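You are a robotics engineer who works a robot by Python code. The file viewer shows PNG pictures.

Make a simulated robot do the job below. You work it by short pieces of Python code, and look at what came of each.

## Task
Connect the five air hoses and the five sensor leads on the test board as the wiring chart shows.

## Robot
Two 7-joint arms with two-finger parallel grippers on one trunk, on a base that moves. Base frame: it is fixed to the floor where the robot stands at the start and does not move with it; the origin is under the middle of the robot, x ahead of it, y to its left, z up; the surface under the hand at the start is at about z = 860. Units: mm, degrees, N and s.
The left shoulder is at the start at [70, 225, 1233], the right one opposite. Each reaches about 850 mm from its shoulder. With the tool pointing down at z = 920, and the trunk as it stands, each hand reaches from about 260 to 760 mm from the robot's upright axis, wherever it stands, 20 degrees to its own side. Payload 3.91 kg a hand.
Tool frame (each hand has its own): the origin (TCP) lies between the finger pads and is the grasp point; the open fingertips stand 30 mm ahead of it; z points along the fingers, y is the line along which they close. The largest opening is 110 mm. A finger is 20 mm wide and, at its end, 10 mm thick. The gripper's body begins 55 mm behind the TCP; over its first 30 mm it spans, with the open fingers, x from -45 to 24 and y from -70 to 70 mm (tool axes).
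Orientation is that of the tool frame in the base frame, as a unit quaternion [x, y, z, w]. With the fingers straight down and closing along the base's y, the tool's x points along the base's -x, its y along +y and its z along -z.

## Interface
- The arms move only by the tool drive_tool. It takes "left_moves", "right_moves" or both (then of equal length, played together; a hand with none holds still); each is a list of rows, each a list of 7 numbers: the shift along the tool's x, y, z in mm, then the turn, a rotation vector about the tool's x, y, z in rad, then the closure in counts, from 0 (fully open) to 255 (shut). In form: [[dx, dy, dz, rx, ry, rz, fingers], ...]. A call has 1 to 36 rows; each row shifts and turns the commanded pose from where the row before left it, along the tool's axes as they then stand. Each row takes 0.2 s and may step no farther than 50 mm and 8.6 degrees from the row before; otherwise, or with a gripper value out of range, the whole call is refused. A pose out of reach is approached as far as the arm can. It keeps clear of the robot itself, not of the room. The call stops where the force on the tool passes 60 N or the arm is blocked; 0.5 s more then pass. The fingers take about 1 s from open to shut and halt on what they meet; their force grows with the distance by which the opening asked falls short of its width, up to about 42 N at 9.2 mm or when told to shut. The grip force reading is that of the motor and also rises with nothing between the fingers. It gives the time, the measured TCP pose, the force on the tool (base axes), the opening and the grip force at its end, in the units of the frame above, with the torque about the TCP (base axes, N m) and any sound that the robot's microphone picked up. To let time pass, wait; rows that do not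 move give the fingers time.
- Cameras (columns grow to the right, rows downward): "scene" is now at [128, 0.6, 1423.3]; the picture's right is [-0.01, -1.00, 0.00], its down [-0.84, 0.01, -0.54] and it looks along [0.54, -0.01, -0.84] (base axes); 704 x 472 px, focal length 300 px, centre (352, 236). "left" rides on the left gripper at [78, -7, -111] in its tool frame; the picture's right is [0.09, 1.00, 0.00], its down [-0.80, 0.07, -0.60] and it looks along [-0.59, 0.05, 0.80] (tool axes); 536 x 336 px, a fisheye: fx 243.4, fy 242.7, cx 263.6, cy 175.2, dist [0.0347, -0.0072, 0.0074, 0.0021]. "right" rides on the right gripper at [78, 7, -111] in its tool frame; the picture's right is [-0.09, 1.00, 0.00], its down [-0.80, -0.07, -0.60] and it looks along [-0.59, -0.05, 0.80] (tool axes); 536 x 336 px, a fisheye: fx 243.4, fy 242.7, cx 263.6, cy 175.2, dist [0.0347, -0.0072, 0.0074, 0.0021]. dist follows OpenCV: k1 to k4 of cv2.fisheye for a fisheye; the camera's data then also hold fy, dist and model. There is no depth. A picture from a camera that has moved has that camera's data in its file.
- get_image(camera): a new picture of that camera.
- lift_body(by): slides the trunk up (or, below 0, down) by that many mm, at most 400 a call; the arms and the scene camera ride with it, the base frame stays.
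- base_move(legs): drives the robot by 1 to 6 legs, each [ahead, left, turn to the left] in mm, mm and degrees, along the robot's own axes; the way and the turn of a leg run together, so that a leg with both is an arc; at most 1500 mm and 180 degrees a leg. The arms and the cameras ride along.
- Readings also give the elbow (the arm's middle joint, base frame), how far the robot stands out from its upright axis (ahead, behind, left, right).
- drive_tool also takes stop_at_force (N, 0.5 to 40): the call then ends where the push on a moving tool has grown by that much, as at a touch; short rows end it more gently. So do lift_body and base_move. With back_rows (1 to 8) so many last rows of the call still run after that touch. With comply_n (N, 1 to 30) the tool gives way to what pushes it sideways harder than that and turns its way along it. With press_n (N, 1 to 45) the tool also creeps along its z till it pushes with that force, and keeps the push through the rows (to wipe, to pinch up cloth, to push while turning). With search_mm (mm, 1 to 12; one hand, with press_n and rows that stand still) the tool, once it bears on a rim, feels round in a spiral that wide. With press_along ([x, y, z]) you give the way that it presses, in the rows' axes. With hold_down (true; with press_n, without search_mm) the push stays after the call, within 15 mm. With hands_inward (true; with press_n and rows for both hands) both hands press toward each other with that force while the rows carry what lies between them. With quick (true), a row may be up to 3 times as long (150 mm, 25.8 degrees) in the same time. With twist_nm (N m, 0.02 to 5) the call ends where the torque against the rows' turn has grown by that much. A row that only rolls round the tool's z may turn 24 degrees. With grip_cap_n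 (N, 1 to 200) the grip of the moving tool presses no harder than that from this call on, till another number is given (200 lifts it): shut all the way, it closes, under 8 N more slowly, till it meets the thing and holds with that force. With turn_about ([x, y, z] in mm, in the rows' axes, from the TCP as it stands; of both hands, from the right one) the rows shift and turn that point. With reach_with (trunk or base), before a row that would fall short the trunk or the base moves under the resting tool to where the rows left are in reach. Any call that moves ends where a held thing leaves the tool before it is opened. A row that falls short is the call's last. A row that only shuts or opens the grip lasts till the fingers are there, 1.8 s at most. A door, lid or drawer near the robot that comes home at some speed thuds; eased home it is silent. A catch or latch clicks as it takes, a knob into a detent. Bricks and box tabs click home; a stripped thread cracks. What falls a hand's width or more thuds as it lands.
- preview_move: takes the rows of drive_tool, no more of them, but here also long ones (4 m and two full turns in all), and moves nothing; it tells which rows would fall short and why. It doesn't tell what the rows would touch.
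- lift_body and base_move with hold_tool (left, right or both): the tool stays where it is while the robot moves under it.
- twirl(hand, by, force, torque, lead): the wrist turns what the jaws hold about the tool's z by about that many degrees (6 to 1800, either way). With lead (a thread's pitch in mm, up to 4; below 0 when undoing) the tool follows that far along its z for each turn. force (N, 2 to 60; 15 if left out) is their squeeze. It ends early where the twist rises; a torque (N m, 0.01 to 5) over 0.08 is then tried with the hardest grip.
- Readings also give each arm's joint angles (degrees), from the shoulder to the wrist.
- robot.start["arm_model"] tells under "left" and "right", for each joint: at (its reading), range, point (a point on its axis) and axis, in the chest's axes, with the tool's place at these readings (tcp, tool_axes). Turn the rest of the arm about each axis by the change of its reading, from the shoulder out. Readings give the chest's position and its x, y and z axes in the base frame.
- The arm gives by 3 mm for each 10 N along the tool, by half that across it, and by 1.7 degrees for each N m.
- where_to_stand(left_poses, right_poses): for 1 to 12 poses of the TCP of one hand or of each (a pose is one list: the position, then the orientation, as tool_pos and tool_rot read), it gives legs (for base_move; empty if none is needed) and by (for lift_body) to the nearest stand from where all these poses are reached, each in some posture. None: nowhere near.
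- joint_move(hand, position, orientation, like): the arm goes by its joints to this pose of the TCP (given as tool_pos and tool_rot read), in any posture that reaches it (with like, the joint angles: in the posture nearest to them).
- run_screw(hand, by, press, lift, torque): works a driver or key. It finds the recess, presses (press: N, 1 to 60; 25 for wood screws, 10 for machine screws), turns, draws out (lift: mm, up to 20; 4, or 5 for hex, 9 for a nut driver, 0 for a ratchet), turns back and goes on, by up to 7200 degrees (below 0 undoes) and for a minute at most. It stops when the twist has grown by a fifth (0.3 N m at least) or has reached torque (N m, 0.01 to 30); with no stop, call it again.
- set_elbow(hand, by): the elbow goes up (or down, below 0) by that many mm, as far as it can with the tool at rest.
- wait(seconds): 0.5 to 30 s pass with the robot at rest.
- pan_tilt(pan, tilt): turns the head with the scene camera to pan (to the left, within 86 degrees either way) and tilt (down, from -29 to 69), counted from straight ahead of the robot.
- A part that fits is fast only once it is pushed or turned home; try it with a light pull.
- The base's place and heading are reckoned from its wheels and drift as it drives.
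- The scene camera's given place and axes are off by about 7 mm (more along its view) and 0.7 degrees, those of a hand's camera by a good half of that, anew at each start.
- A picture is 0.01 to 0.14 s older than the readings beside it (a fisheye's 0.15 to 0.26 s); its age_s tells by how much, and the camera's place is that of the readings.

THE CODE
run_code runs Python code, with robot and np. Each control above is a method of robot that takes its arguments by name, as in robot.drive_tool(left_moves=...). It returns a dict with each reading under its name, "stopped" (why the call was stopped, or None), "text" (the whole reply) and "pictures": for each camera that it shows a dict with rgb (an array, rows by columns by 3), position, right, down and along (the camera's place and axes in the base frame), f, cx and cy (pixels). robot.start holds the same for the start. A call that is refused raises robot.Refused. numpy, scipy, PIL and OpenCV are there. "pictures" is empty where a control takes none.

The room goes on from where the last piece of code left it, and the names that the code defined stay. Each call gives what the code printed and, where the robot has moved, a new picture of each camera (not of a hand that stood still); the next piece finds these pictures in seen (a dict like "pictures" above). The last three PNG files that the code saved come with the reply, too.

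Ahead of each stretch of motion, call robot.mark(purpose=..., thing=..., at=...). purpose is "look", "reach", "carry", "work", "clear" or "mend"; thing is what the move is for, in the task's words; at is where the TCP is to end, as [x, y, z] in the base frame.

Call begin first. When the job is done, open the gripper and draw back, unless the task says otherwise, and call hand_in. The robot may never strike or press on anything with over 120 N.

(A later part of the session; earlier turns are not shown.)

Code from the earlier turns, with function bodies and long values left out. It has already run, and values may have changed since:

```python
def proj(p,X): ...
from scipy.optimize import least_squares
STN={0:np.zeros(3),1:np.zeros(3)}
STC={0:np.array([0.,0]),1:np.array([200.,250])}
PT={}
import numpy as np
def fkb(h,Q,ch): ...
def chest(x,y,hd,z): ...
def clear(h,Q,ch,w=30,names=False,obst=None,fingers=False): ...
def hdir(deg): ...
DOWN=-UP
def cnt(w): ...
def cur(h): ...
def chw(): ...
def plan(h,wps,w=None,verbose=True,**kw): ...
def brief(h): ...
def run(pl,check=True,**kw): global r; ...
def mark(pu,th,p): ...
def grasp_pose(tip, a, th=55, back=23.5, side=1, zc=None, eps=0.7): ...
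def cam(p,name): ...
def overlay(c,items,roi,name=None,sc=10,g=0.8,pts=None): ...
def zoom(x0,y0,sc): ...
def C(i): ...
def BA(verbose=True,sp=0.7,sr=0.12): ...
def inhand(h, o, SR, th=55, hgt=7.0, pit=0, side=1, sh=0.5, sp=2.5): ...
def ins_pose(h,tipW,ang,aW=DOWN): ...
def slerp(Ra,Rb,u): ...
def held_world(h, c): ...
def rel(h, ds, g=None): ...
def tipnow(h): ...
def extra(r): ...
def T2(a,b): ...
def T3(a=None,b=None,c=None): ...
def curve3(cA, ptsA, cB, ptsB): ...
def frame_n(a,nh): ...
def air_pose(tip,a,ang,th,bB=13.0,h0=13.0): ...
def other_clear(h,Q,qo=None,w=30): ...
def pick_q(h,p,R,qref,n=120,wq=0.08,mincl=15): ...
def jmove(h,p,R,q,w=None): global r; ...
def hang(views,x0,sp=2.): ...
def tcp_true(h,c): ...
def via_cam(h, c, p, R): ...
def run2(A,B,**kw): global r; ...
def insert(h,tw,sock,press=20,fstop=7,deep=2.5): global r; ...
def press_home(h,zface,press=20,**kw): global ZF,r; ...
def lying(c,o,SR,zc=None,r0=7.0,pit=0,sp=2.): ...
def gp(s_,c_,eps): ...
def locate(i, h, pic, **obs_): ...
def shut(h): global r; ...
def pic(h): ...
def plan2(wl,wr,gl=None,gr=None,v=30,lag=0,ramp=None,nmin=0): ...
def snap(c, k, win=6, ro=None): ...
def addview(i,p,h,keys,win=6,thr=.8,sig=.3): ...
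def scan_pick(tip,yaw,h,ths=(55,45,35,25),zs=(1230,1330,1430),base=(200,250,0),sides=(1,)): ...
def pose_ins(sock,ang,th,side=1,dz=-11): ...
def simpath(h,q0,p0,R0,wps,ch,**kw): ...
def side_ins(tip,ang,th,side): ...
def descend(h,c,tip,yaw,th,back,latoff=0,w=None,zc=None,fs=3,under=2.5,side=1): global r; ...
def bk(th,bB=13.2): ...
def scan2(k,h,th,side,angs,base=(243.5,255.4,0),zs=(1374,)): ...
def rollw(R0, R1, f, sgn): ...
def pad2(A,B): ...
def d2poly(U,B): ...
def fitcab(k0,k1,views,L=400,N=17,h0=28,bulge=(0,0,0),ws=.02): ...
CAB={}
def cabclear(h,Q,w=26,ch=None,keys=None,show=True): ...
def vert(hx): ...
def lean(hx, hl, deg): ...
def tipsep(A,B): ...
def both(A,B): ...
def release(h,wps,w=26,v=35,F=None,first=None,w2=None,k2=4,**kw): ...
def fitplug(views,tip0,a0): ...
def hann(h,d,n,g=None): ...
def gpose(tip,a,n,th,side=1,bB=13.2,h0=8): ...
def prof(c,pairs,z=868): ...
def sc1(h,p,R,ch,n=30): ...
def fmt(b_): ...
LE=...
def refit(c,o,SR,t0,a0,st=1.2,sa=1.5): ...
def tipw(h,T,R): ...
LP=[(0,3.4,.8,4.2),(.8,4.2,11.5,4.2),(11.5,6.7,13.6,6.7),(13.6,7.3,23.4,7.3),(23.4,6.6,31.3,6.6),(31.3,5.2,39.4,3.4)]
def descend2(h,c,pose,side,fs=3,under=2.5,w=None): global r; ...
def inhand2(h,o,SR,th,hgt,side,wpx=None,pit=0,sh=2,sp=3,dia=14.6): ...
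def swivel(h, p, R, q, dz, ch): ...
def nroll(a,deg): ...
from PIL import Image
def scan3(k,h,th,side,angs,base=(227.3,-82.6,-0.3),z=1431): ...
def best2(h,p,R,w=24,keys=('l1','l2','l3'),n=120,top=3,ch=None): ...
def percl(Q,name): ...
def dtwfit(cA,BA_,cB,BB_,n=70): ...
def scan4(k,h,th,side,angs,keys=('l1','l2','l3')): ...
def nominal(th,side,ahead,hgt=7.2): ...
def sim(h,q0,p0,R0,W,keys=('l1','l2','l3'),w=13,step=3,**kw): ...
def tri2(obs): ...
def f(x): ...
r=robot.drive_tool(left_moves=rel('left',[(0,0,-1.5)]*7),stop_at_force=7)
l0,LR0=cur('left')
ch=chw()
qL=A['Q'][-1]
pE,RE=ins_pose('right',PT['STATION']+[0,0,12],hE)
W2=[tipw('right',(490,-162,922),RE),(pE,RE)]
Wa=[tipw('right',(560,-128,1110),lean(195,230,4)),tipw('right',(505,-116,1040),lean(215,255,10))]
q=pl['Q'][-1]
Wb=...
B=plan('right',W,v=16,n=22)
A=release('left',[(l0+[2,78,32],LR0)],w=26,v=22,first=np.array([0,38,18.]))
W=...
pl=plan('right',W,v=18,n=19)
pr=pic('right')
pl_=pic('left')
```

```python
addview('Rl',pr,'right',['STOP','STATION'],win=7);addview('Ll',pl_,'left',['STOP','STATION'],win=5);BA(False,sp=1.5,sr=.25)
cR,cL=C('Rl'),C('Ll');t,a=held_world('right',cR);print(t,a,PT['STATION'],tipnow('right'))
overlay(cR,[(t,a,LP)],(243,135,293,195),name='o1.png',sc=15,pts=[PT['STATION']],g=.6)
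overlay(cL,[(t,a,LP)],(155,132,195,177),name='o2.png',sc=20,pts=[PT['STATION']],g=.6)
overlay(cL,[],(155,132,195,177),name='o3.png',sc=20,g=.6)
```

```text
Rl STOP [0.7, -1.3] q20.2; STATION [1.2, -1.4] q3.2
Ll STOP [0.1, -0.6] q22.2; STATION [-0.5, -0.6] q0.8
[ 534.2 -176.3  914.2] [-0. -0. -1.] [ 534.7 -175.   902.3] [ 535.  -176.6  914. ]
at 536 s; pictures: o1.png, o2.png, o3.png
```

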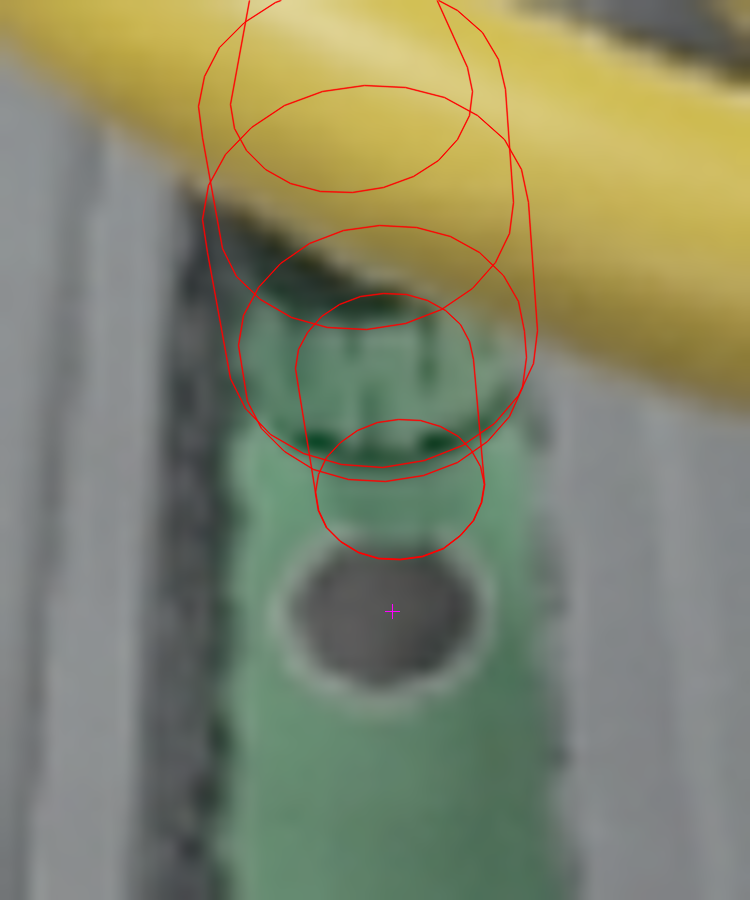

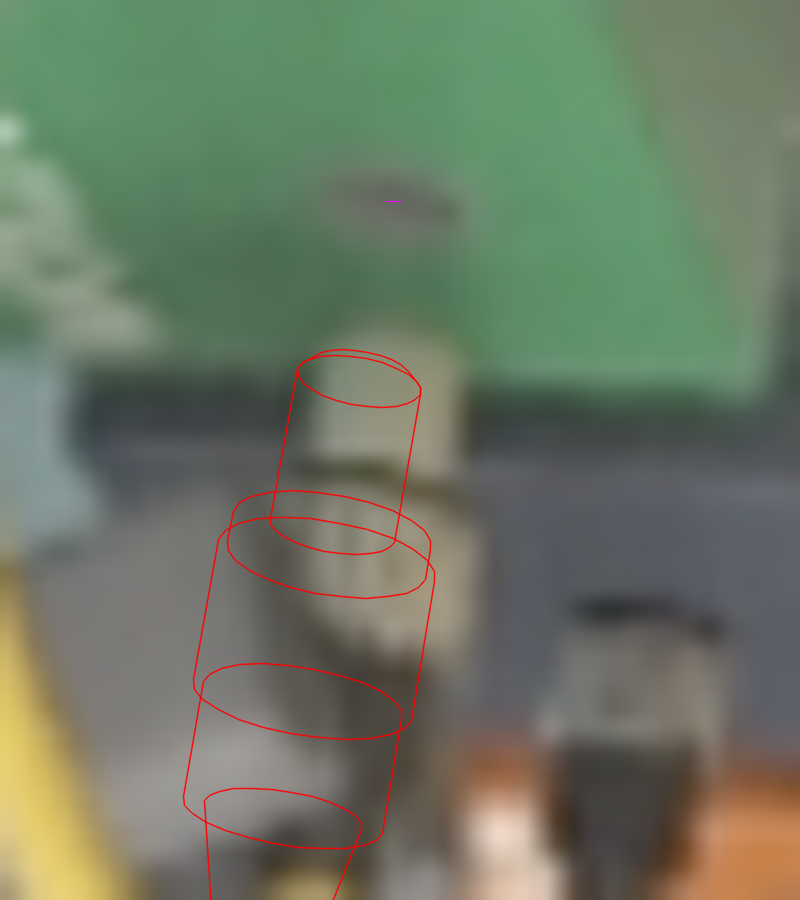

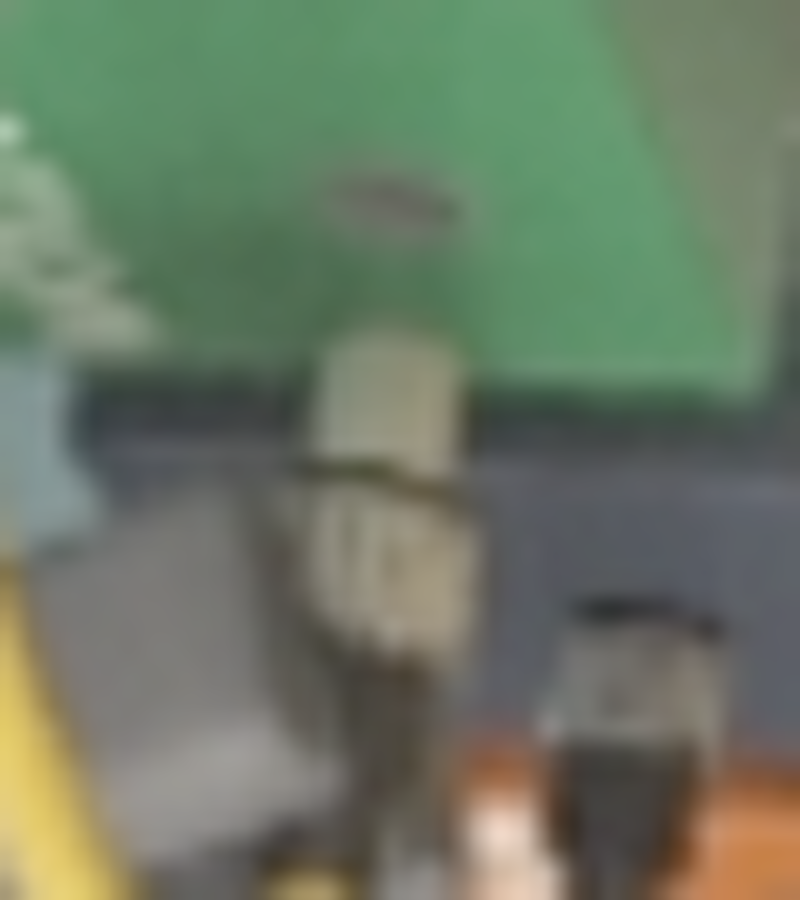

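```python
zl=zoom(155,132,20);zr=zoom(243,135,15)
hL,tL=zl((394,201),(398,354));hR,tR=zr((385,617),(398,477));S_=PT['STATION']
def f(x): return np.r_[((proj(cL,x)-proj(cL,S_))-(tL-hL))/.4,((proj(cR,x)-proj(cR,S_))-(tR-hR))/.5]
q=least_squares(f,t);print(q.x-S_,q.fun);tw=q.x
```

```text
[ 1.8 -1.3 10.7] [-0. -0.  0. -0.]
at 536 s; pictures: none, as the robot has not moved
```

```python
mark('work','STATION lead plug into STATION',cur('right')[0]+[0,0,-22])
print(insert('right',tw,PT['STATION']))
pl_=pic('left');pr=pic('right')
overlay(cam(pl_,'left'),[],(150,122,200,177),name='o2.png',sc=16,g=.6)
overlay(cam(pr,'right'),[],(233,125,303,195),name='o1.png',sc=12,g=.6)
```

```text
depth 5.3 [0.4, -1.3, 0.3] None stopped in row 12 (r
pressed depth 11.2 [-2.1, -1.9, 15.7] HEARD snap None
True
at 540 s; pictures: scene, right, o2.png, o1.png
```

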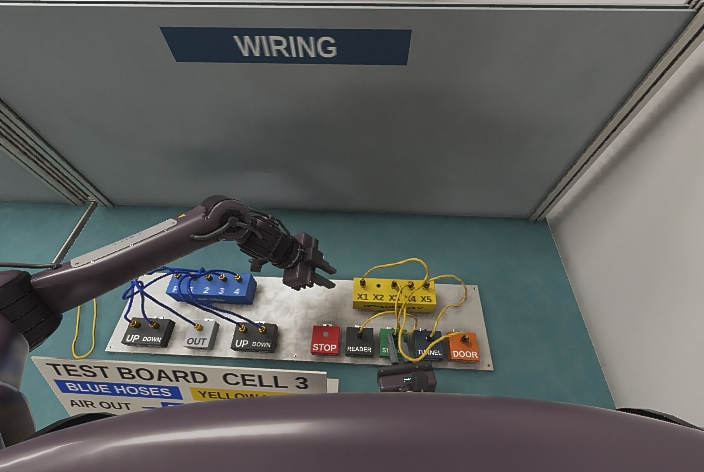

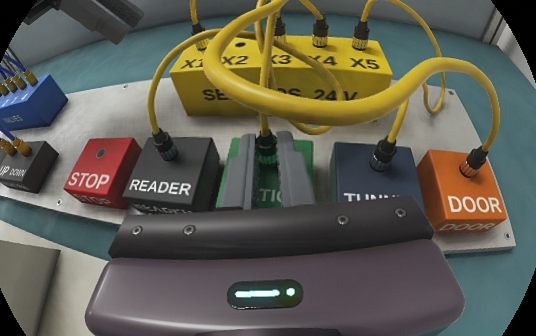

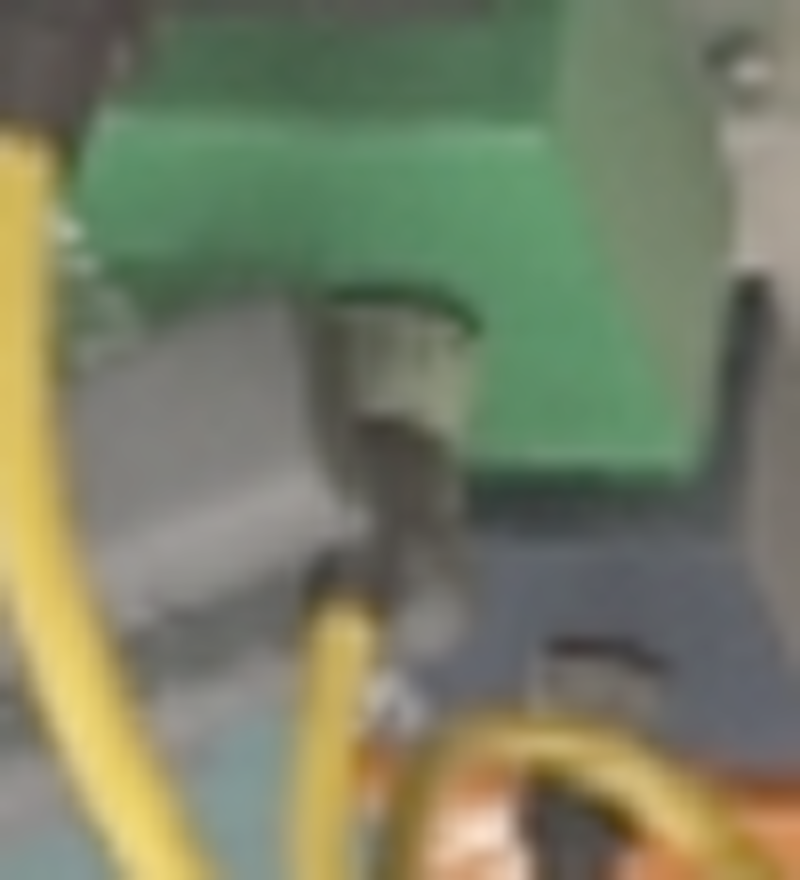

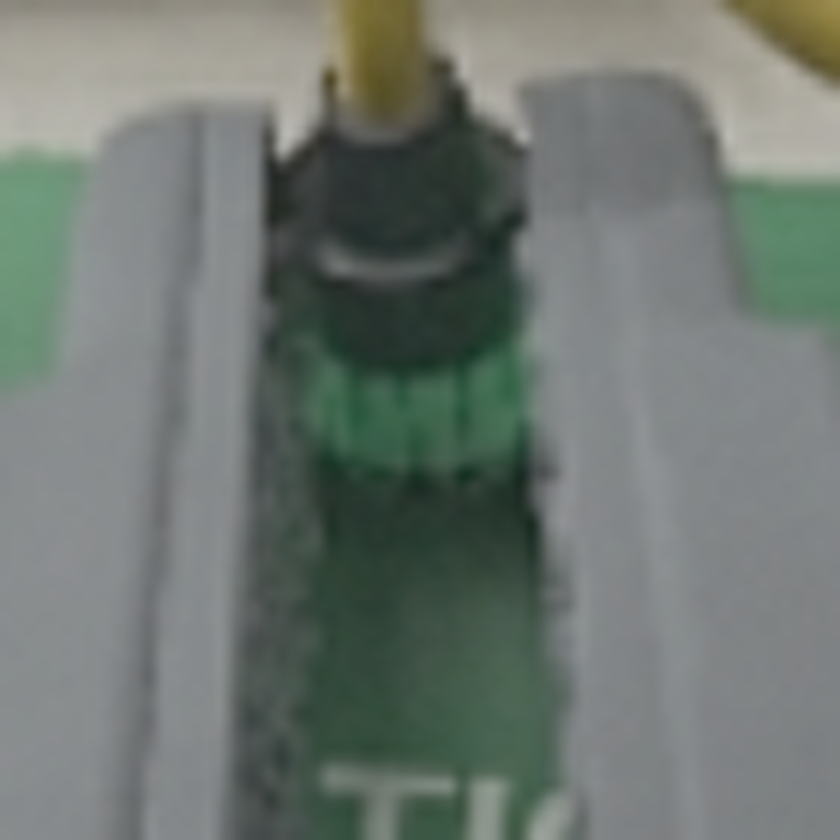

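```python
ps=pic('scene');cs=cam(ps,'scene')
overlay(cs,[],(330,240,490,385),name='o2.png',sc=8)
for k in('Ea','Eb'):
    for th in(55,45):
        print(k,th,end='');best2('left',*grasp_pose(np.array([*LE[k][0],867.2]),hdir(LE[k][1]),th=th,back=bk(th)+.6,side=1,eps=0),keys=('h1','h2','h3','h4','h5'),top=2,n=80)
for k in CAB:
    if k[0]=='h': print(k,CAB[k].min(0).round(),CAB[k].max(0).round())
ps0=seen['scene']
overlay(cs,[(np.array([*LE[k][0],867.2]),hdir(LE[k][1]),LP) for k in('Ea','Eb')],(50,250,150,370),name='o1.png',sc=8)
```

```text
Ea 55none
Ea 45none
Eb 55   [  18   46  -30   17   -2   23 -118] cl -18 chart jm 15 cab [102, 134, 89, 226, 213] elbow [ 383  346 1232]
   [  23   44  -12    9  -16   24 -142] cl -22 chart jm 6 cab [99, 128, 89, 220, 203] elbow [ 403  341 1236]
Eb 45   [ 28  54 -78  23   7  17 -78] cl 2 chart jm 21 cab [111, 143, 95, 244, 229] elbow [ 392  369 1264]
   [  22   51  -40   22  -11   17 -112] cl 0 chart jm 19 cab [111, 142, 95, 243, 227] elbow [ 385  363 1252]
h3 [571. 239. 930.] [ 674.  436. 1093.]
h1 [567. 315. 930.] [ 678.  390. 1102.]
h2 [560. 284. 930.] [ 681.  353. 1122.]
h4 [556. 141. 893.] [ 678.  277. 1059.]
h5 [555. 172. 930.] [ 672.  222. 1120.]
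at 540 s; pictures: o2.png, o1.png
```

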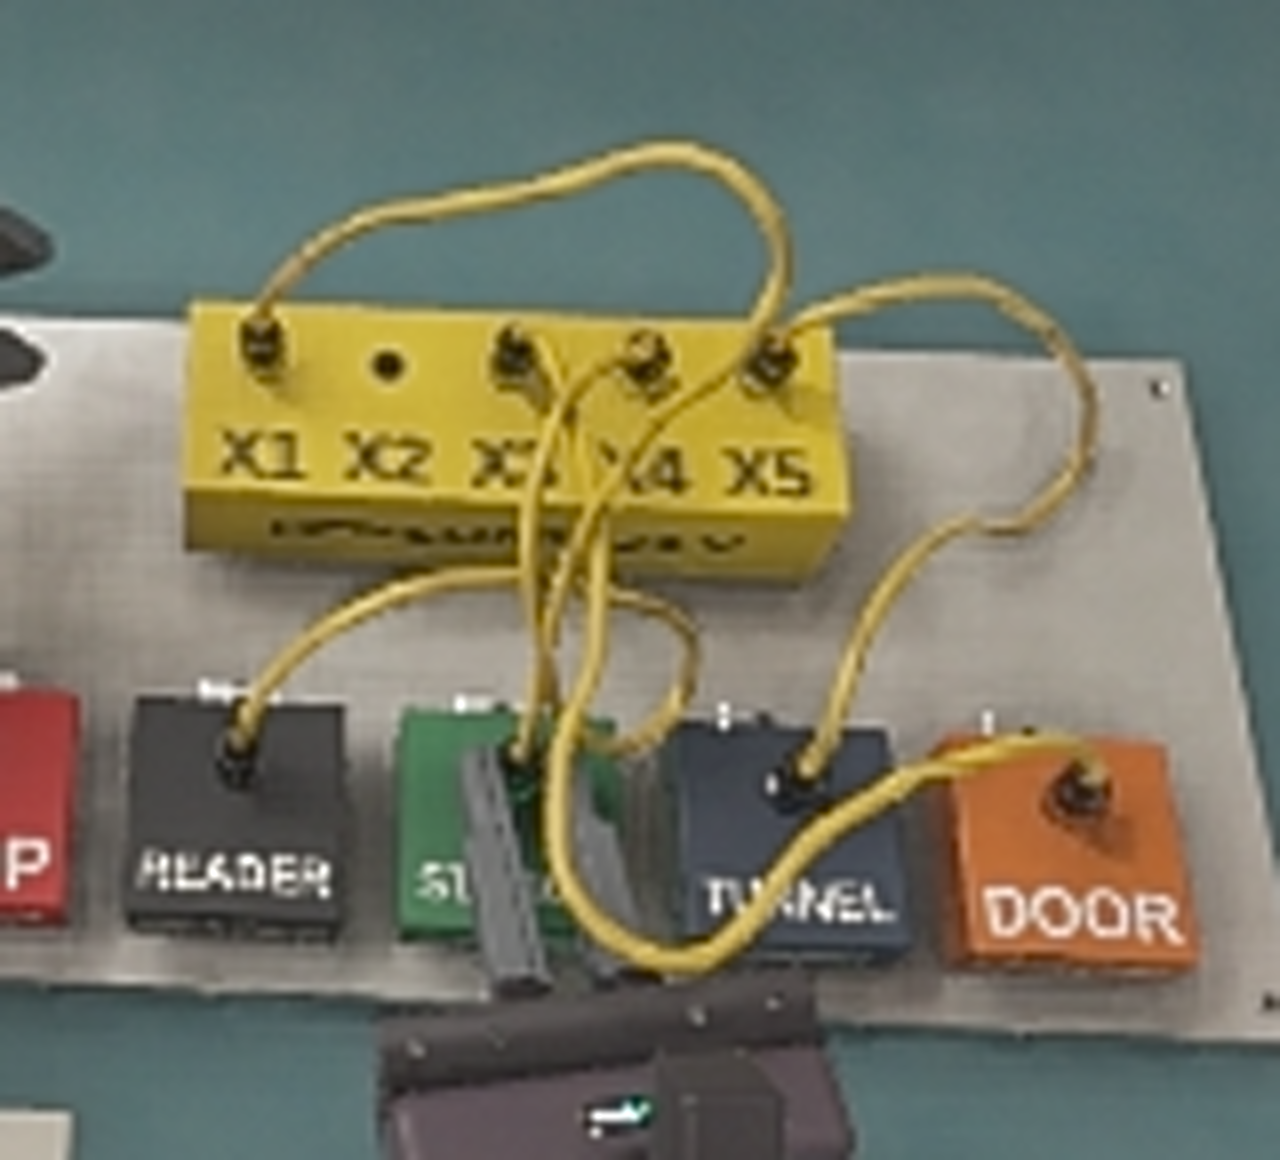

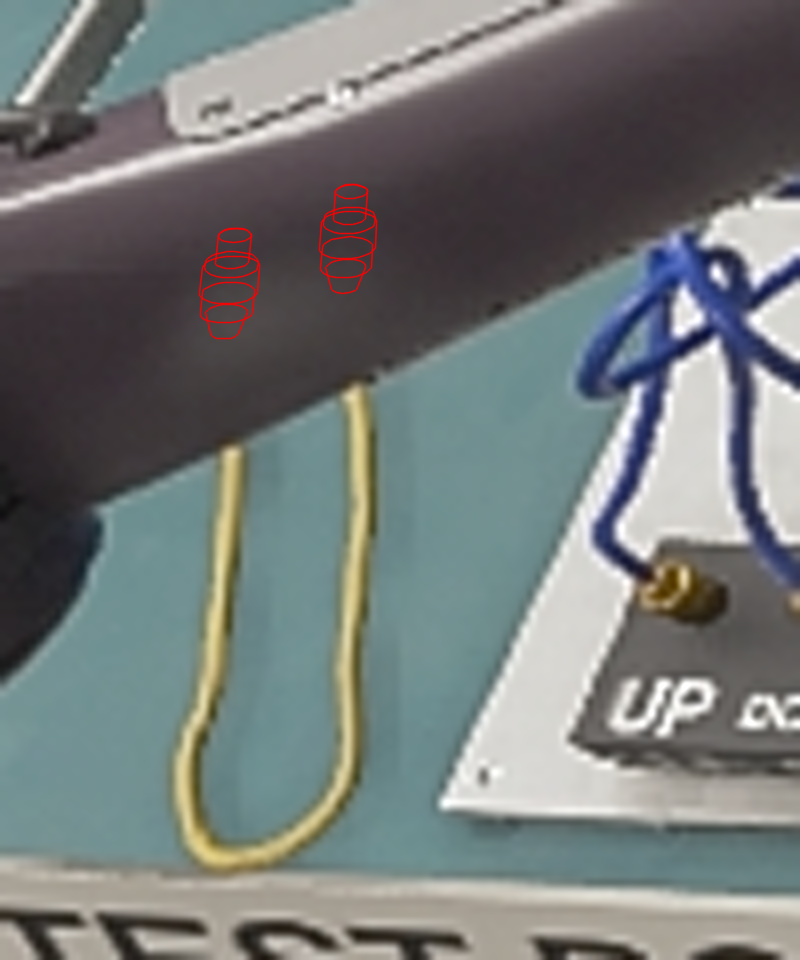

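```python
def bs(y): return (227.3+(y+82.6)*0.0479,y,-0.3)
for y in(20,70,120,180):
    ch_=chest(*bs(y),1440);print('== base y',y)
    for k,th in(('Eb',55),('Eb',45),('Ea',55)):
        print(k,th,end='');best2('left',*grasp_pose(np.array([*LE[k][0],867.2]),hdir(LE[k][1]),th=th,back=bk(th)+.6,side=1,eps=0),keys=('h1','h3'),top=1,n=60,ch=ch_)
    for a_ in(40,60): print('STOP',a_,end='');best2('left',*pose_ins(PT['STOP'],a_,55,1),keys=('h2','h4','h5'),top=1,n=60,ch=ch_)
    for a_ in(345,): print('X2',a_,end='');best2('right',*pose_ins(PT['X2'],a_,55,1),keys=('l2',),top=1,n=60,ch=ch_)
```

```text
== base y 20
Eb 55   [  -6   51  -27   57   11    0 -110] cl 22 table jm 54 cab [133, 89] elbow [ 301  474 1245]
Eb 45   [  -8   48   -9   60   -9   -7 -121] cl 37 table jm 51 cab [138, 95] elbow [ 295  467 1237]
Ea 55   [  -8   49  -17   52    5    6 -116] cl 22 table jm 49 cab [161, 116] elbow [ 295  467 1238]
STOP 40   [ 57  18 -98  76 -61  10   4] cl 67 ybox jm 23 cab [84, 67, 45] elbow [ 548  317 1281]
STOP 60   [  76   19 -131   92  -21   12   42] cl 52 man jm 15 cab [102, 26, 40] elbow [ 581  327 1359]
X2 345   [  78   13 -131   52  -68   45  -37] cl 73 ybox jm 15 cab [13] elbow [ 588 -258 1368]
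== base y 70
Eb 55   [  41   62 -118   64   33  -24  -66] cl 22 table jm 28 cab [133, 89] elbow [ 403  551 1316]
Eb 45   [ -10   54  -22   70    0  -13 -109] cl 37 table jm 55 cab [138, 95] elbow [ 293  534 1258]
Ea 55   [  40   62 -122   60   35  -21  -61] cl 22 table jm 25 cab [161, 116] elbow [ 399  552 1317]
STOP 40   [  61    9 -106   72  -55   14   11] cl 67 ybox jm 28 cab [90, 67, 49] elbow [ 566  321 1292]
STOP 60   [  76   10 -132   87  -20   12   48] cl 52 man jm 15 cab [99, 26, 37] elbow [ 592  332 1356]
X2 345   [  78   18 -130   51  -72   43  -44] cl 73 ybox jm 11 cab [13] elbow [ 584 -235 1366]
== base y 120
Eb 55   [ -13   49  -27   74   19  -13 -115] cl 22 table jm 52 cab [133, 89] elbow [ 280  565 1238]
Eb 45   [ -10   56  -30   78    5  -20 -105] cl 37 table jm 55 cab [138, 95] elbow [ 296  588 1264]
Ea 55   [  35   64 -111   69   35  -25  -71] cl 22 table jm 35 cab [161, 116] elbow [ 389  606 1316]
STOP 40   [  63   -1 -111   65  -51   18   17] cl 67 ybox jm 22 cab [96, 67, 52] elbow [ 574  321 1301]
STOP 60   [  74    3 -130   81  -21   12   51] cl 52 man jm 17 cab [94, 26, 34] elbow [ 594  342 1346]
X2 345   [  78   22 -133   50  -72   45  -50] cl 73 ybox jm 11 cab [13] elbow [ 581 -204 1368]
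== base y 180
Eb 55   [  29   61 -100   79   36  -35  -84] cl 22 table jm 47 cab [133, 89] elbow [ 389  656 1295]
Eb 45   [  56   62 -127   84   19  -36  -64] cl 38 table jm 19 cab [138, 95] elbow [ 434  662 1344]
Ea 55   [ 24  63 -96  77  37 -30 -84] cl 22 table jm 47 cab [161, 116] elbow [ 374  664 1301]
STOP 40   [  56  -12 -100   48  -61   12    7] cl 34 self jm 10 cab [80, 67, 44] elbow [ 549  321 1276]
STOP 60   [  69   -5 -123   72  -28   12   50] cl 52 man jm 17 cab [82, 26, 30] elbow [ 584  359 1323]
X2 345   [  78   24 -139   46  -72   49  -57] cl 73 ybox jm 7 cab [13] elbow [ 578 -157 1368]
at 540 s; pictures: none, as the robot has not moved
```

```python
p0,R0=cur('right');l0,LR0=cur('left');ch=chw()
# rough arch of the STATION lead, to be refined
CAB['l4']=np.array([[654,-106,932],[655,-107,975],[660,-125,1010],[662,-160,1030],[655,-200,1045],[635,-215,1040],[600,-200,1020],[565,-182,1000],[540,-176,960],[535,-175,902.]])
RW=ins_pose('right',(0,0,0),0)[1]
_,Rair=air_pose(np.array([750,-90,930.]),DOWN,295,55,bB=14,h0=11)
W=[tipw('right',(445,-135,922),lean(210,210,59)),tipw('right',(424,-118,930),lean(224,230,42)),tipw('right',(436,-116,955),lean(227,238,27)),tipw('right',(470,-113,1005),lean(222,255,12)),
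   tipw('right',(555,-130,1100),lean(196,230,4)),(np.array([650,-230,1150.]),lean(165,320,12))]
B=release('right',W,w=24,v=27,first=np.array([-48,4,14.]))
cabclear('right',B['Q'],24,keys=['l1','l2','l3','l4']);print(percl(B['Q'],'chart').round());print(B['Q'][::3].round())
print(robot.preview_move(right_moves=B['rows'][:36])['text'])
pE_,RE_=grasp_pose(np.array([*LE['Eb'][0],867.2]),hdir(LE['Eb'][1]),th=55,back=bk(55)+.6,side=1,eps=0)
wl=[(l0+[35,25,110],slerp(LR0,RE_,.1)),(np.array([750,130,1215.]),slerp(LR0,RE_,.35))]
A=plan('left',wl,w=26,v=25);cabclear('left',A['Q'],26,keys=['h1','h2','h3','h4','h5','l4']);print(A['Q'][::3].round())
```

```text
plan 25 rows ok True clear 26 chart@13 jm 0 qend [ 90  42 -94 105 -83  11 -13]
  cables {'l1': (55, 0, 11), 'l2': (8, 10, 47), 'l3': (23, 0, 13), 'l4': (14, 0, 11)}
[101.  86.  76.  73.  71.  66.  63.  59.  56.  50.  40.  31.  30.  26.  32.  39.  48.  63.  86. 113. 142. 158. 163. 166. 167.]
[[ -10.   31.  -86.   94.   75.   -8. -153.]
 [ -11.   38.  -92.  103.   73.   -7. -159.]
 [  -4.   49.  -96.  117.   54.  -17. -164.]
 [   7.   55.  -93.  129.   25.  -40. -154.]
 [  11.   32.  -54.  128.  -84.  -62.  -76.]
 [  69.   27.  -91.  125.  -83.  -26.  -28.]
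 [  86.   27.  -94.  121.  -83.   -8.  -13.]
 [  88.   37.  -93.  113.  -83.    3.  -13.]
 [  90.   42.  -94.  105.  -83.   11.  -13.]]
every row is in reach
plan 14 rows ok True clear 50 chart@0 jm 1 qend [ 91  53 -83  99 -83   1  21]
  cables {'h3': (113, 0, 67), 'h1': (126, 0, 77), 'h2': (98, 0, 78), 'h4': (82, 0, 67), 'h5': (58, 0, 67), 'l4': (68, 0, 10)}
[[ 48.  45. -72.  96. -56.  -2.  33.]
 [ 56.  46. -70. 100. -66.  -3.  36.]
 [ 64.  48. -69. 102. -75.  -2.  36.]
 [ 73.  50. -69. 101. -83.  -3.  29.]
 [ 89.  53. -82. 100. -83.   1.  22.]]
at 540 s; pictures: scene
```

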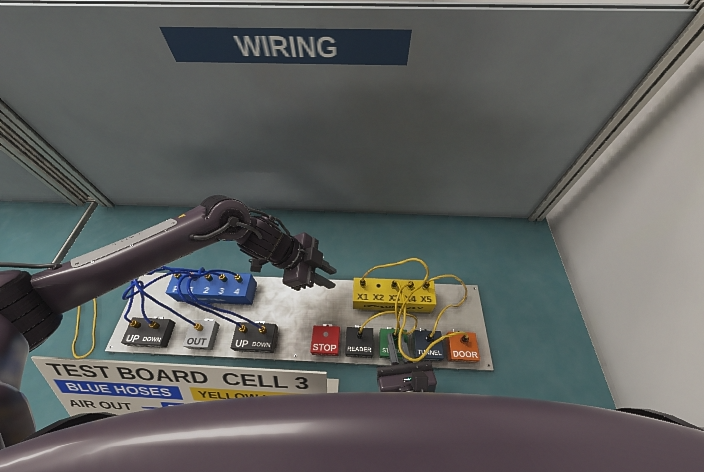

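```python
W1=[tipw('right',(445,-135,922),lean(210,210,59)),tipw('right',(424,-118,932),lean(224,230,40))]
B=release('right',W1,w=24,v=20,first=np.array([-48,4,14.]))
cabclear('right',B['Q'],24,keys=['l1','l2','l3','l4'])
A=plan('left',wl,w=26,v=25);both(A,B);pad2(A,B)
mark('clear','STATION lead',W1[-1][0])
print(run2(A,B))
q=np.array(r['right_joint angles']);p0,R0=cur('right');ch=chw()
W2=[tipw('right',(438,-116,958),lean(227,238,26)),tipw('right',(470,-113,1005),lean(222,255,12)),tipw('right',(555,-130,1100),lean(196,230,4)),(np.array([650,-230,1150.]),lean(165,320,12))]
for dz in(0,60,100):
    q2=swivel('right',p0,R0,q,dz,ch) if dz else q;print(dz,q2.round())
    Q=sim('right',q2,p0,R0,W2,keys=('l2','l3','l4'),w=24,v=22,step=2)
```

```text
plan 11 rows ok True clear 48 sens@0 jm 7 qend [   5   55  -94  127   30  -37 -157]
  cables {'l1': (55, 0, 11), 'l2': (12, 10, 62), 'l3': (22, 0, 13), 'l4': (13, 0, 11)}
plan 14 rows ok True clear 50 chart@0 jm 1 qend [ 91  53 -83  99 -83   1  21]
between arms 166.0 0
left t 543.1 stop None pos [ 750.3  130.6 1214.2] F [0.0, -0.1, 0.0] w 25.6 gf 0.1 q [102  54 -98 102 -77   6  24] elb [487.2, 367.5, 1466.0] chest z 1428.2 {}
  err [ 0.3  0.6 -0.8]
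right t 543.1 stop None pos [ 420.8 -124.1  975.4] F [0.2, 0.5, 0.0] w 24.3 gf 0.0 q [   3   56  -91  129   28  -37 -158] elb [306.4, -545.9, 1242.4] chest z 1428.2 {}
  err [-1.4 -0.2  2.1]
True
0 [   3.   56.  -91.  129.   28.  -37. -158.]
sim 18 ok True clear 26 chart@4 jm 1  cables {'l2': (10, 1, 47), 'l3': (57, 5, 11), 'l4': (69, 14, 11)}
[[   8   54  -82  133    1  -54 -139]
 [  19   34  -62  129  -83  -59  -69]
 [  60   29  -89  127  -83  -34  -36]
 [  73   27  -92  126  -83  -23  -24]
 [  83   26  -93  123  -83  -12  -15]
 [  88   29  -94  120  -83   -4  -12]
 [  89   36  -93  116  -83    1  -12]
 [  90   41  -93  110  -83    8  -12]
 [  91   43  -94  106  -83   11  -12]]
60 [  69.   14. -167.  126.   62.  -56. -116.]
sim 18 ok True clear 26 chart@4 jm 1  cables {'l2': (10, 1, 47), 'l3': (57, 5, 11), 'l4': (69, 14, 11)}
[[  61   43 -132  133    4  -55 -105]
 [  59   35 -101  131  -62  -46  -54]
 [  65   28  -94  127  -79  -32  -35]
 [  73   27  -92  126  -83  -23  -24]
 [  83   26  -93  123  -83  -12  -15]
 [  88   29  -94  120  -83   -4  -12]
 [  89   36  -93  116  -83    1  -12]
 [  90   41  -93  110  -83    8  -12]
 [  91   43  -94  106  -83   11  -12]]
100 [  77.  -15. -182.  126.   69.  -68.  -90.]
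sim 18 ok True clear 26 chart@4 jm 1  cables {'l2': (10, 1, 47), 'l3': (57, 5, 11), 'l4': (69, 14, 11)}
[[  62   43 -133  133    4  -55 -104]
 [  60   35 -102  131  -61  -46  -53]
 [  66   28  -95  127  -79  -31  -35]
 [  73   27  -92  126  -83  -23  -24]
 [  83   26  -93  123  -83  -12  -15]
 [  88   29  -94  120  -83   -4  -12]
 [  89   36  -93  116  -83    1  -12]
 [  90   41  -93  110  -83    8  -12]
 [  91   43  -94  106  -83   11  -12]]
at 543 s; pictures: scene, right, left
```

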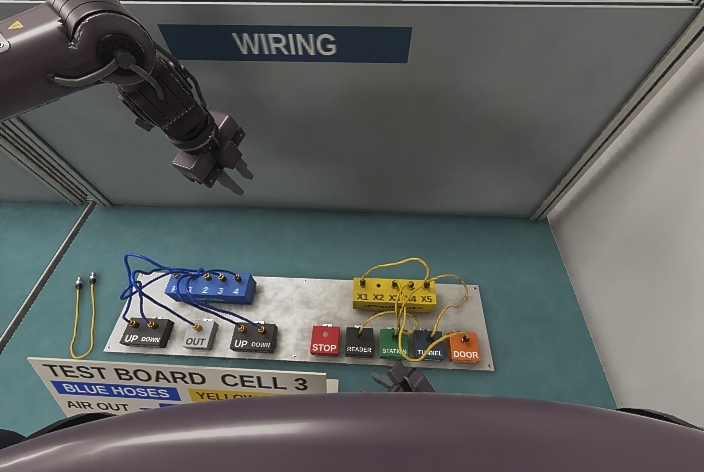

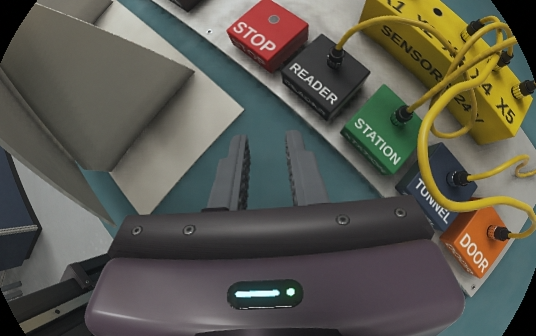

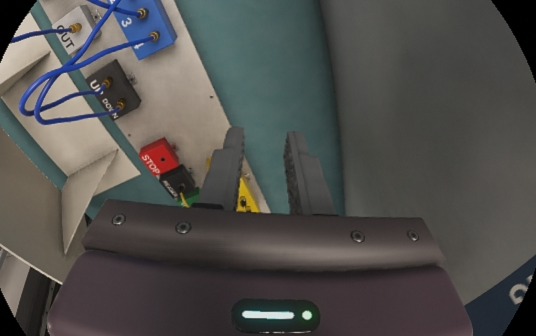

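```python
print(swivel('right',p0,R0,q,42,ch).round())
mark('clear','STATION lead',W2[-1][0])
r=robot.set_elbow(hand='right',by=42);brief('right')
pl=plan('right',W2,w=30,v=17);cabclear('right',pl['Q'],24,keys=['l2','l3','l4']);print(pl['Q'][::2].round());print(percl(pl['Q'],'chart').round())
for k,row in enumerate(pl['rows']): row[6]=cnt(24) if k<12 else cnt(30)
print(run(pl))
pr=pic('right');ps=pic('scene')
Image.fromarray(pr['rgb']).resize((1072,672),Image.LANCZOS).save('r.png')
```

```text
[  62.   28. -158.  127.   56.  -50. -126.]
right t 544.7 stop None pos [ 424.3 -123.6  974.6] F [-0.1, 0.1, -0.4] w 24.3 gf 0.0 q [  44   45 -137  127   45  -43 -141] elb [442.1, -515.5, 1260.7] chest z 1431.5 {}
plan 23 rows ok True clear 26 chart@5 jm 1 qend [ 90  43 -94 106 -83  11 -12]
  cables {'l2': (8, 0, 62), 'l3': (57, 6, 11), 'l4': (70, 18, 11)}
[[  48.   46. -134.  129.   34.  -47. -134.]
 [  48.   46. -107.  132.  -28.  -55.  -90.]
 [  50.   35.  -91.  129.  -71.  -47.  -54.]
 [  57.   29.  -88.  126.  -83.  -36.  -39.]
 [  68.   28.  -91.  126.  -83.  -27.  -28.]
 [  76.   27.  -93.  125.  -83.  -19.  -21.]
 [  84.   26.  -94.  123.  -83.  -12.  -15.]
 [  88.   28.  -94.  120.  -83.   -6.  -12.]
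 [  88.   34.  -93.  118.  -83.   -1.  -12.]
 [  88.   38.  -93.  114.  -83.    3.  -12.]
 [  89.   42.  -93.  109.  -83.    8.  -12.]
 [  90.   43.  -94.  106.  -83.   11.  -12.]]
[ 48.  34.  30.  32.  28.  26.  28.  32.  39.  41.  49.  58.  71.  86. 103. 121. 139. 156. 160. 163. 166. 168. 169.]
right t 549.8 stop None pos [ 648.4 -229.1 1152.7] F [0.2, 0.2, -0.1] w 30.3 gf 0.1 q [ 104   42 -111  110  -72   17   -8] elb [527.8, -499.5, 1481.5] chest z 1432.2 {}
  err [-1.6  0.9  2.7] rot [-0.1 -0.1  0. ]
True
at 550 s; pictures: scene, right, r.png
```

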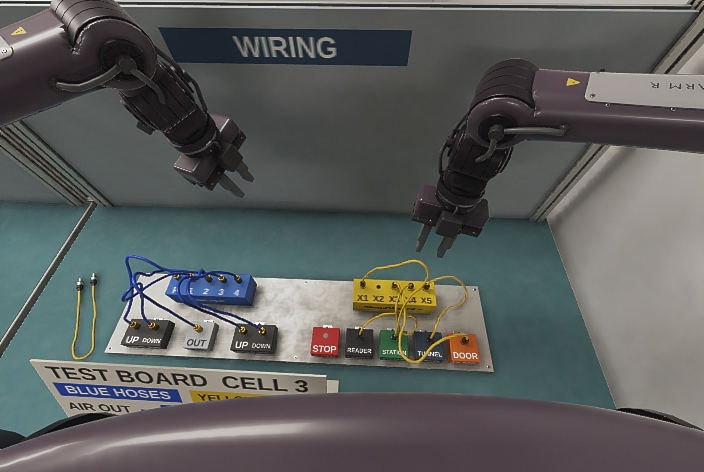

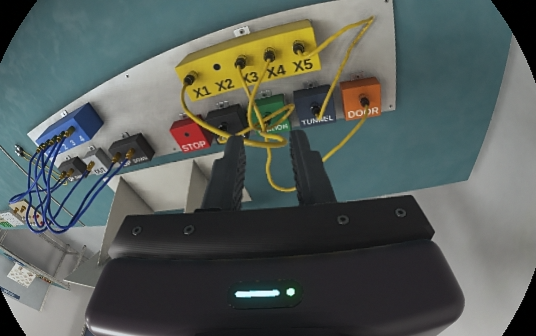

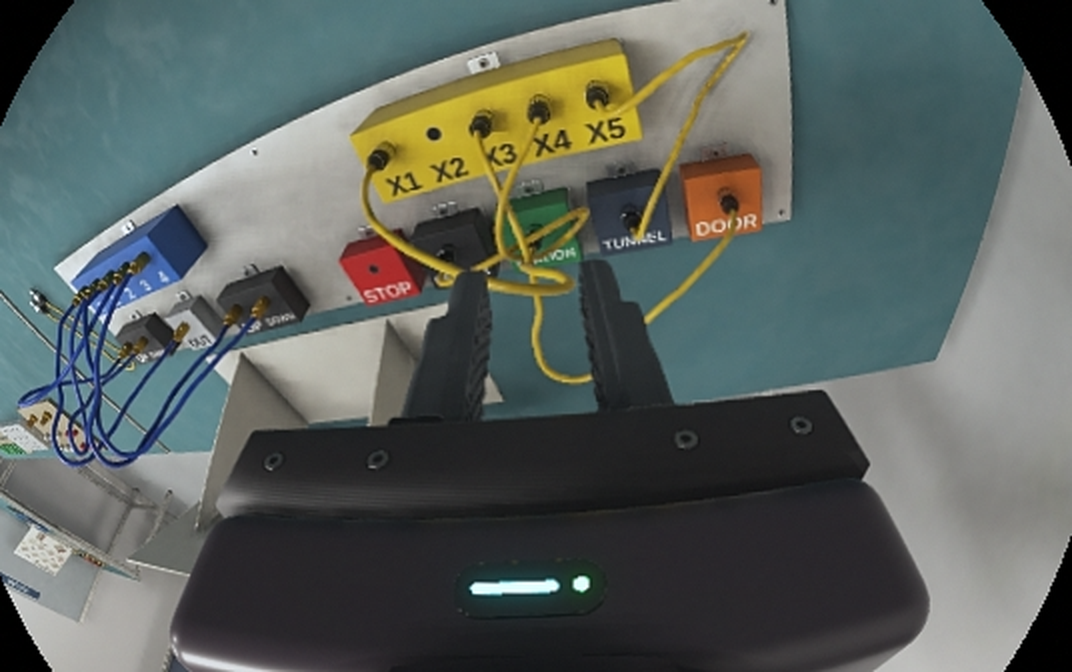

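```python
cR,cs=cam(pr,'right'),cam(ps,'scene')
overlay(cR,[],(170,40,320,170),name='o1.png',sc=8,g=.7)
overlay(cs,[],(340,245,480,375),name='o2.png',sc=8,g=.7)
```

```text
at 550 s; pictures: o1.png, o2.png
```

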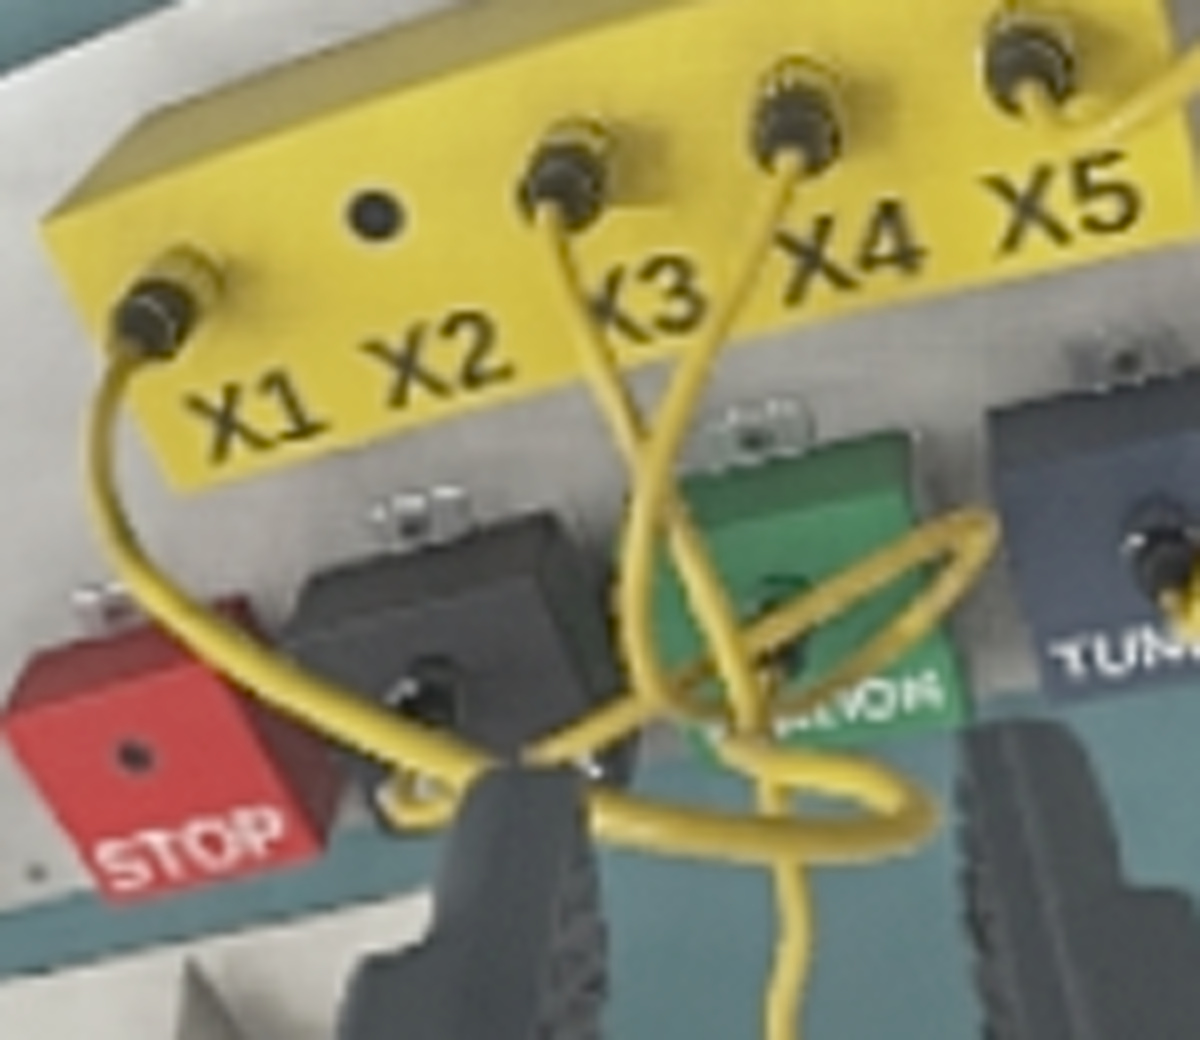

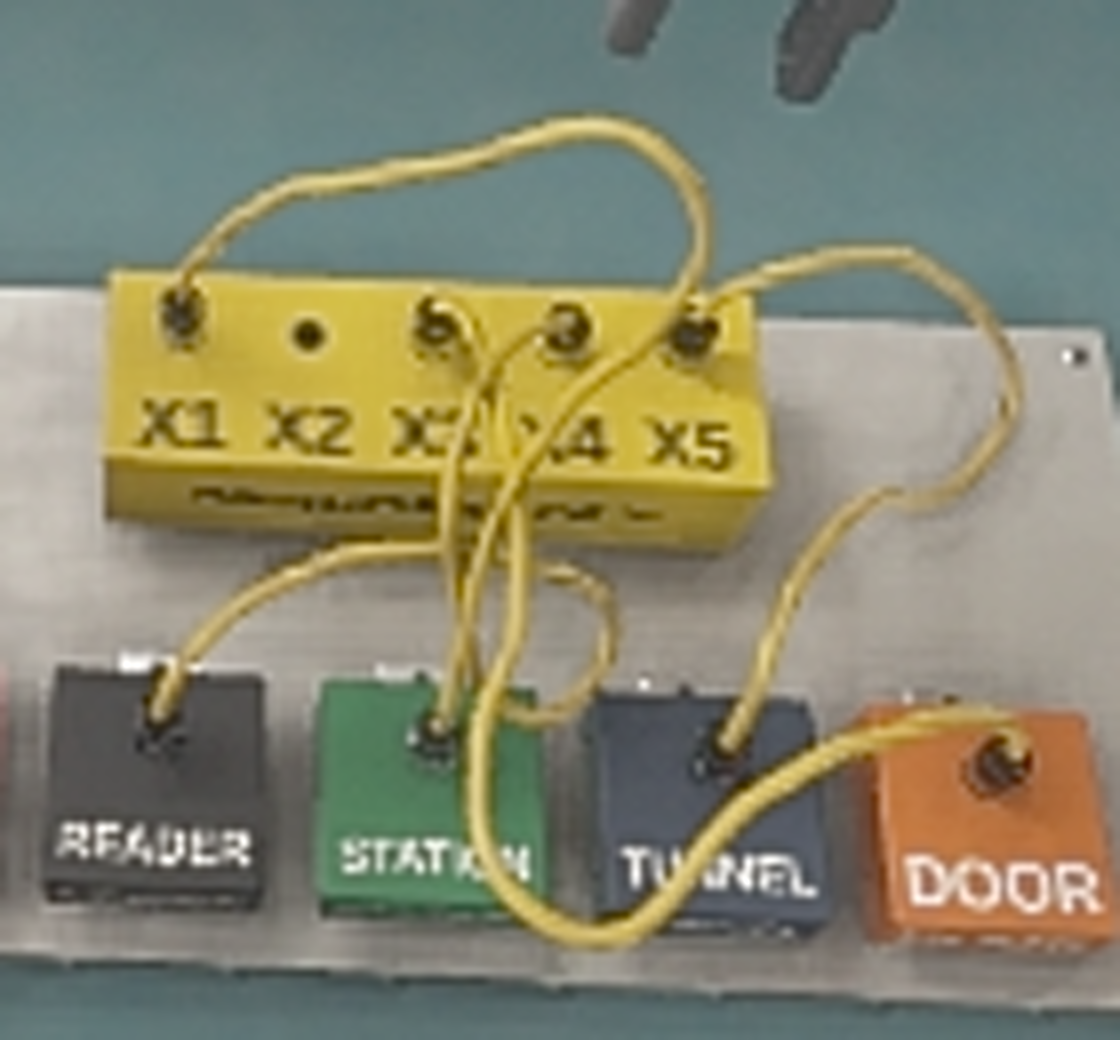

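```python
R4=zoom(170,40,8)((128,355),(100,420),(100,500),(140,590),(230,665),(350,730),(470,780),(600,818),(720,838),(830,842),(900,832),(922,812),(890,785),(830,768),(770,762),(735,745),(745,715),(770,675))
S4=zoom(340,245,8)((183,285),(225,228),(295,188),(380,172),(470,155),(550,132),(605,126),(660,150),(700,200),(703,260),(680,315),(630,358),(570,405),(520,475),(485,550),(465,630),(445,712))
X=dtwfit(cs,S4,cR,R4);CAB['l4']=np.vstack([PT['X1'],X,PT['STATION']])
ch_=chest(*bs(60),1432)
for a_ in(335,345,355): print('X2',a_,end='');best2('right',*pose_ins(PT['X2'],a_,55,1),keys=('l2','l4'),top=1,n=60,ch=ch_,w=18)
```

```text
miss max 1.6
L 386 [[655, -106, 968], [655, -111, 986], [654, -117, 1004], [652, -125, 1022], [649, -134, 1039], [645, -146, 1053], [641, -159, 1067], [639, -174, 1079], [637, -189, 1091], [634, -205, 1100], [624, -221, 1098], [612, -227, 1084], [603, -225, 1067], [596, -216, 1052], [590, -204, 1037], [583, -195, 1022], [574, -188, 1007], [564, -182, 991], [555, -179, 974], [548, -178, 956], [540, -176, 939]]
X2 335   [  78   24 -125   57  -69   41  -33] cl 68 ybox jm 14 cab [15, 16] elbow [ 575 -273 1364]
X2 345   [  81   18 -134   56  -67   46  -39] cl 73 ybox jm 13 cab [16, 15] elbow [ 587 -243 1374]
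X2 355   [  80   13 -136   52  -72   46  -49] cl 78 ybox jm 11 cab [17, 16] elbow [ 592 -217 1369]
at 550 s; pictures: none, as the robot has not moved
```

```python
mark('reach','STOP lead',cur('left')[0]+[4,140,0])
r=robot.base_move(legs=[[4,140,0]]);print(r['stopped']);print(r['text'][:1500])
ST=4;STN[4]=STN[3].copy();STC[4]=np.array([231.9,57.2])
ps=pic('scene');pl_=pic('left');pr=pic('right')
addview('S60',ps,'scene',['X2','STOP','sBM','sFM','sBR','sFR','sFL'],win=4)
addview('R60',pr,'right',['X2','STOP','sBM','sFM'],win=5)
Image.fromarray(ps['rgb']).resize((1408,944),Image.LANCZOS).save('s.png')
Image.fromarray(pl_['rgb']).resize((1072,672),Image.LANCZOS).save('l.png')
```

```text
None
clock: 551.8
left_tool_pos: [755.1, 275.1, 1214.6]
left_tool_rot: [0.839, 0.53, 0.028, 0.116]
left_ft_force: [-0.5, 0.1, -0.5]
left_wrist_torque: [-0.05, 0.01, 0.02]
left_width: 25.6
left_gripper_force: 0.1
left_joint angles: [101.5, 54.1, -97.4, 102.9, -76.6, 5.4, 24.5]
left_elbow: [491.1, 513.1, 1469.4]
right_tool_pos: [652.0, -86.5, 1151.6]
right_tool_rot: [0.986, -0.127, -0.088, -0.055]
right_ft_force: [-0.1, 0.5, 0.1]
right_wrist_torque: [0.01, 0.0, 0.05]
right_width: 30.3
right_gripper_force: 0.0
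right_joint angles: [103.6, 42.2, -110.7, 109.9, -72.2, 16.7, -8.2]
right_elbow: [535.1, -358.7, 1479.8]
trunk travel left (down, up): [-929.0, 11.0]
robot x, y, heading: [232.2, 54.9, -0.1]
stands out: [570.0, 265.0, 530.0, 483.0]
chest position: [240.8, 58.6, 1433.5]
chest axes: [[1.0, -0.0016, -0.0043], [0.0016, 1.0, -0.002], [0.0043, 0.0019, 1.0]]
head pan, tilt: [-0.8, 57.2]
S60 X2 [0.2, -0.2] q89.8; STOP [0.1, -0.3] q35.9; sBM [0.4, -0.6] q3.9; sFM [0.4, 0.1] q2.4; sBR [0.0, -0.1] q17.5; sFR [0.5, -0.4] q3.0; sFL [0.1, -0.3] q3.5
R60 X2 [-1.6, -0.2] q191.4; STOP [-1.4, 0.0] q42.4; sBM [-1.3, 0.8] q8.8; sFM [2.3, 4.0] q0.3
at 552 s; pictures: scene, right, left, s.png, l.png
```

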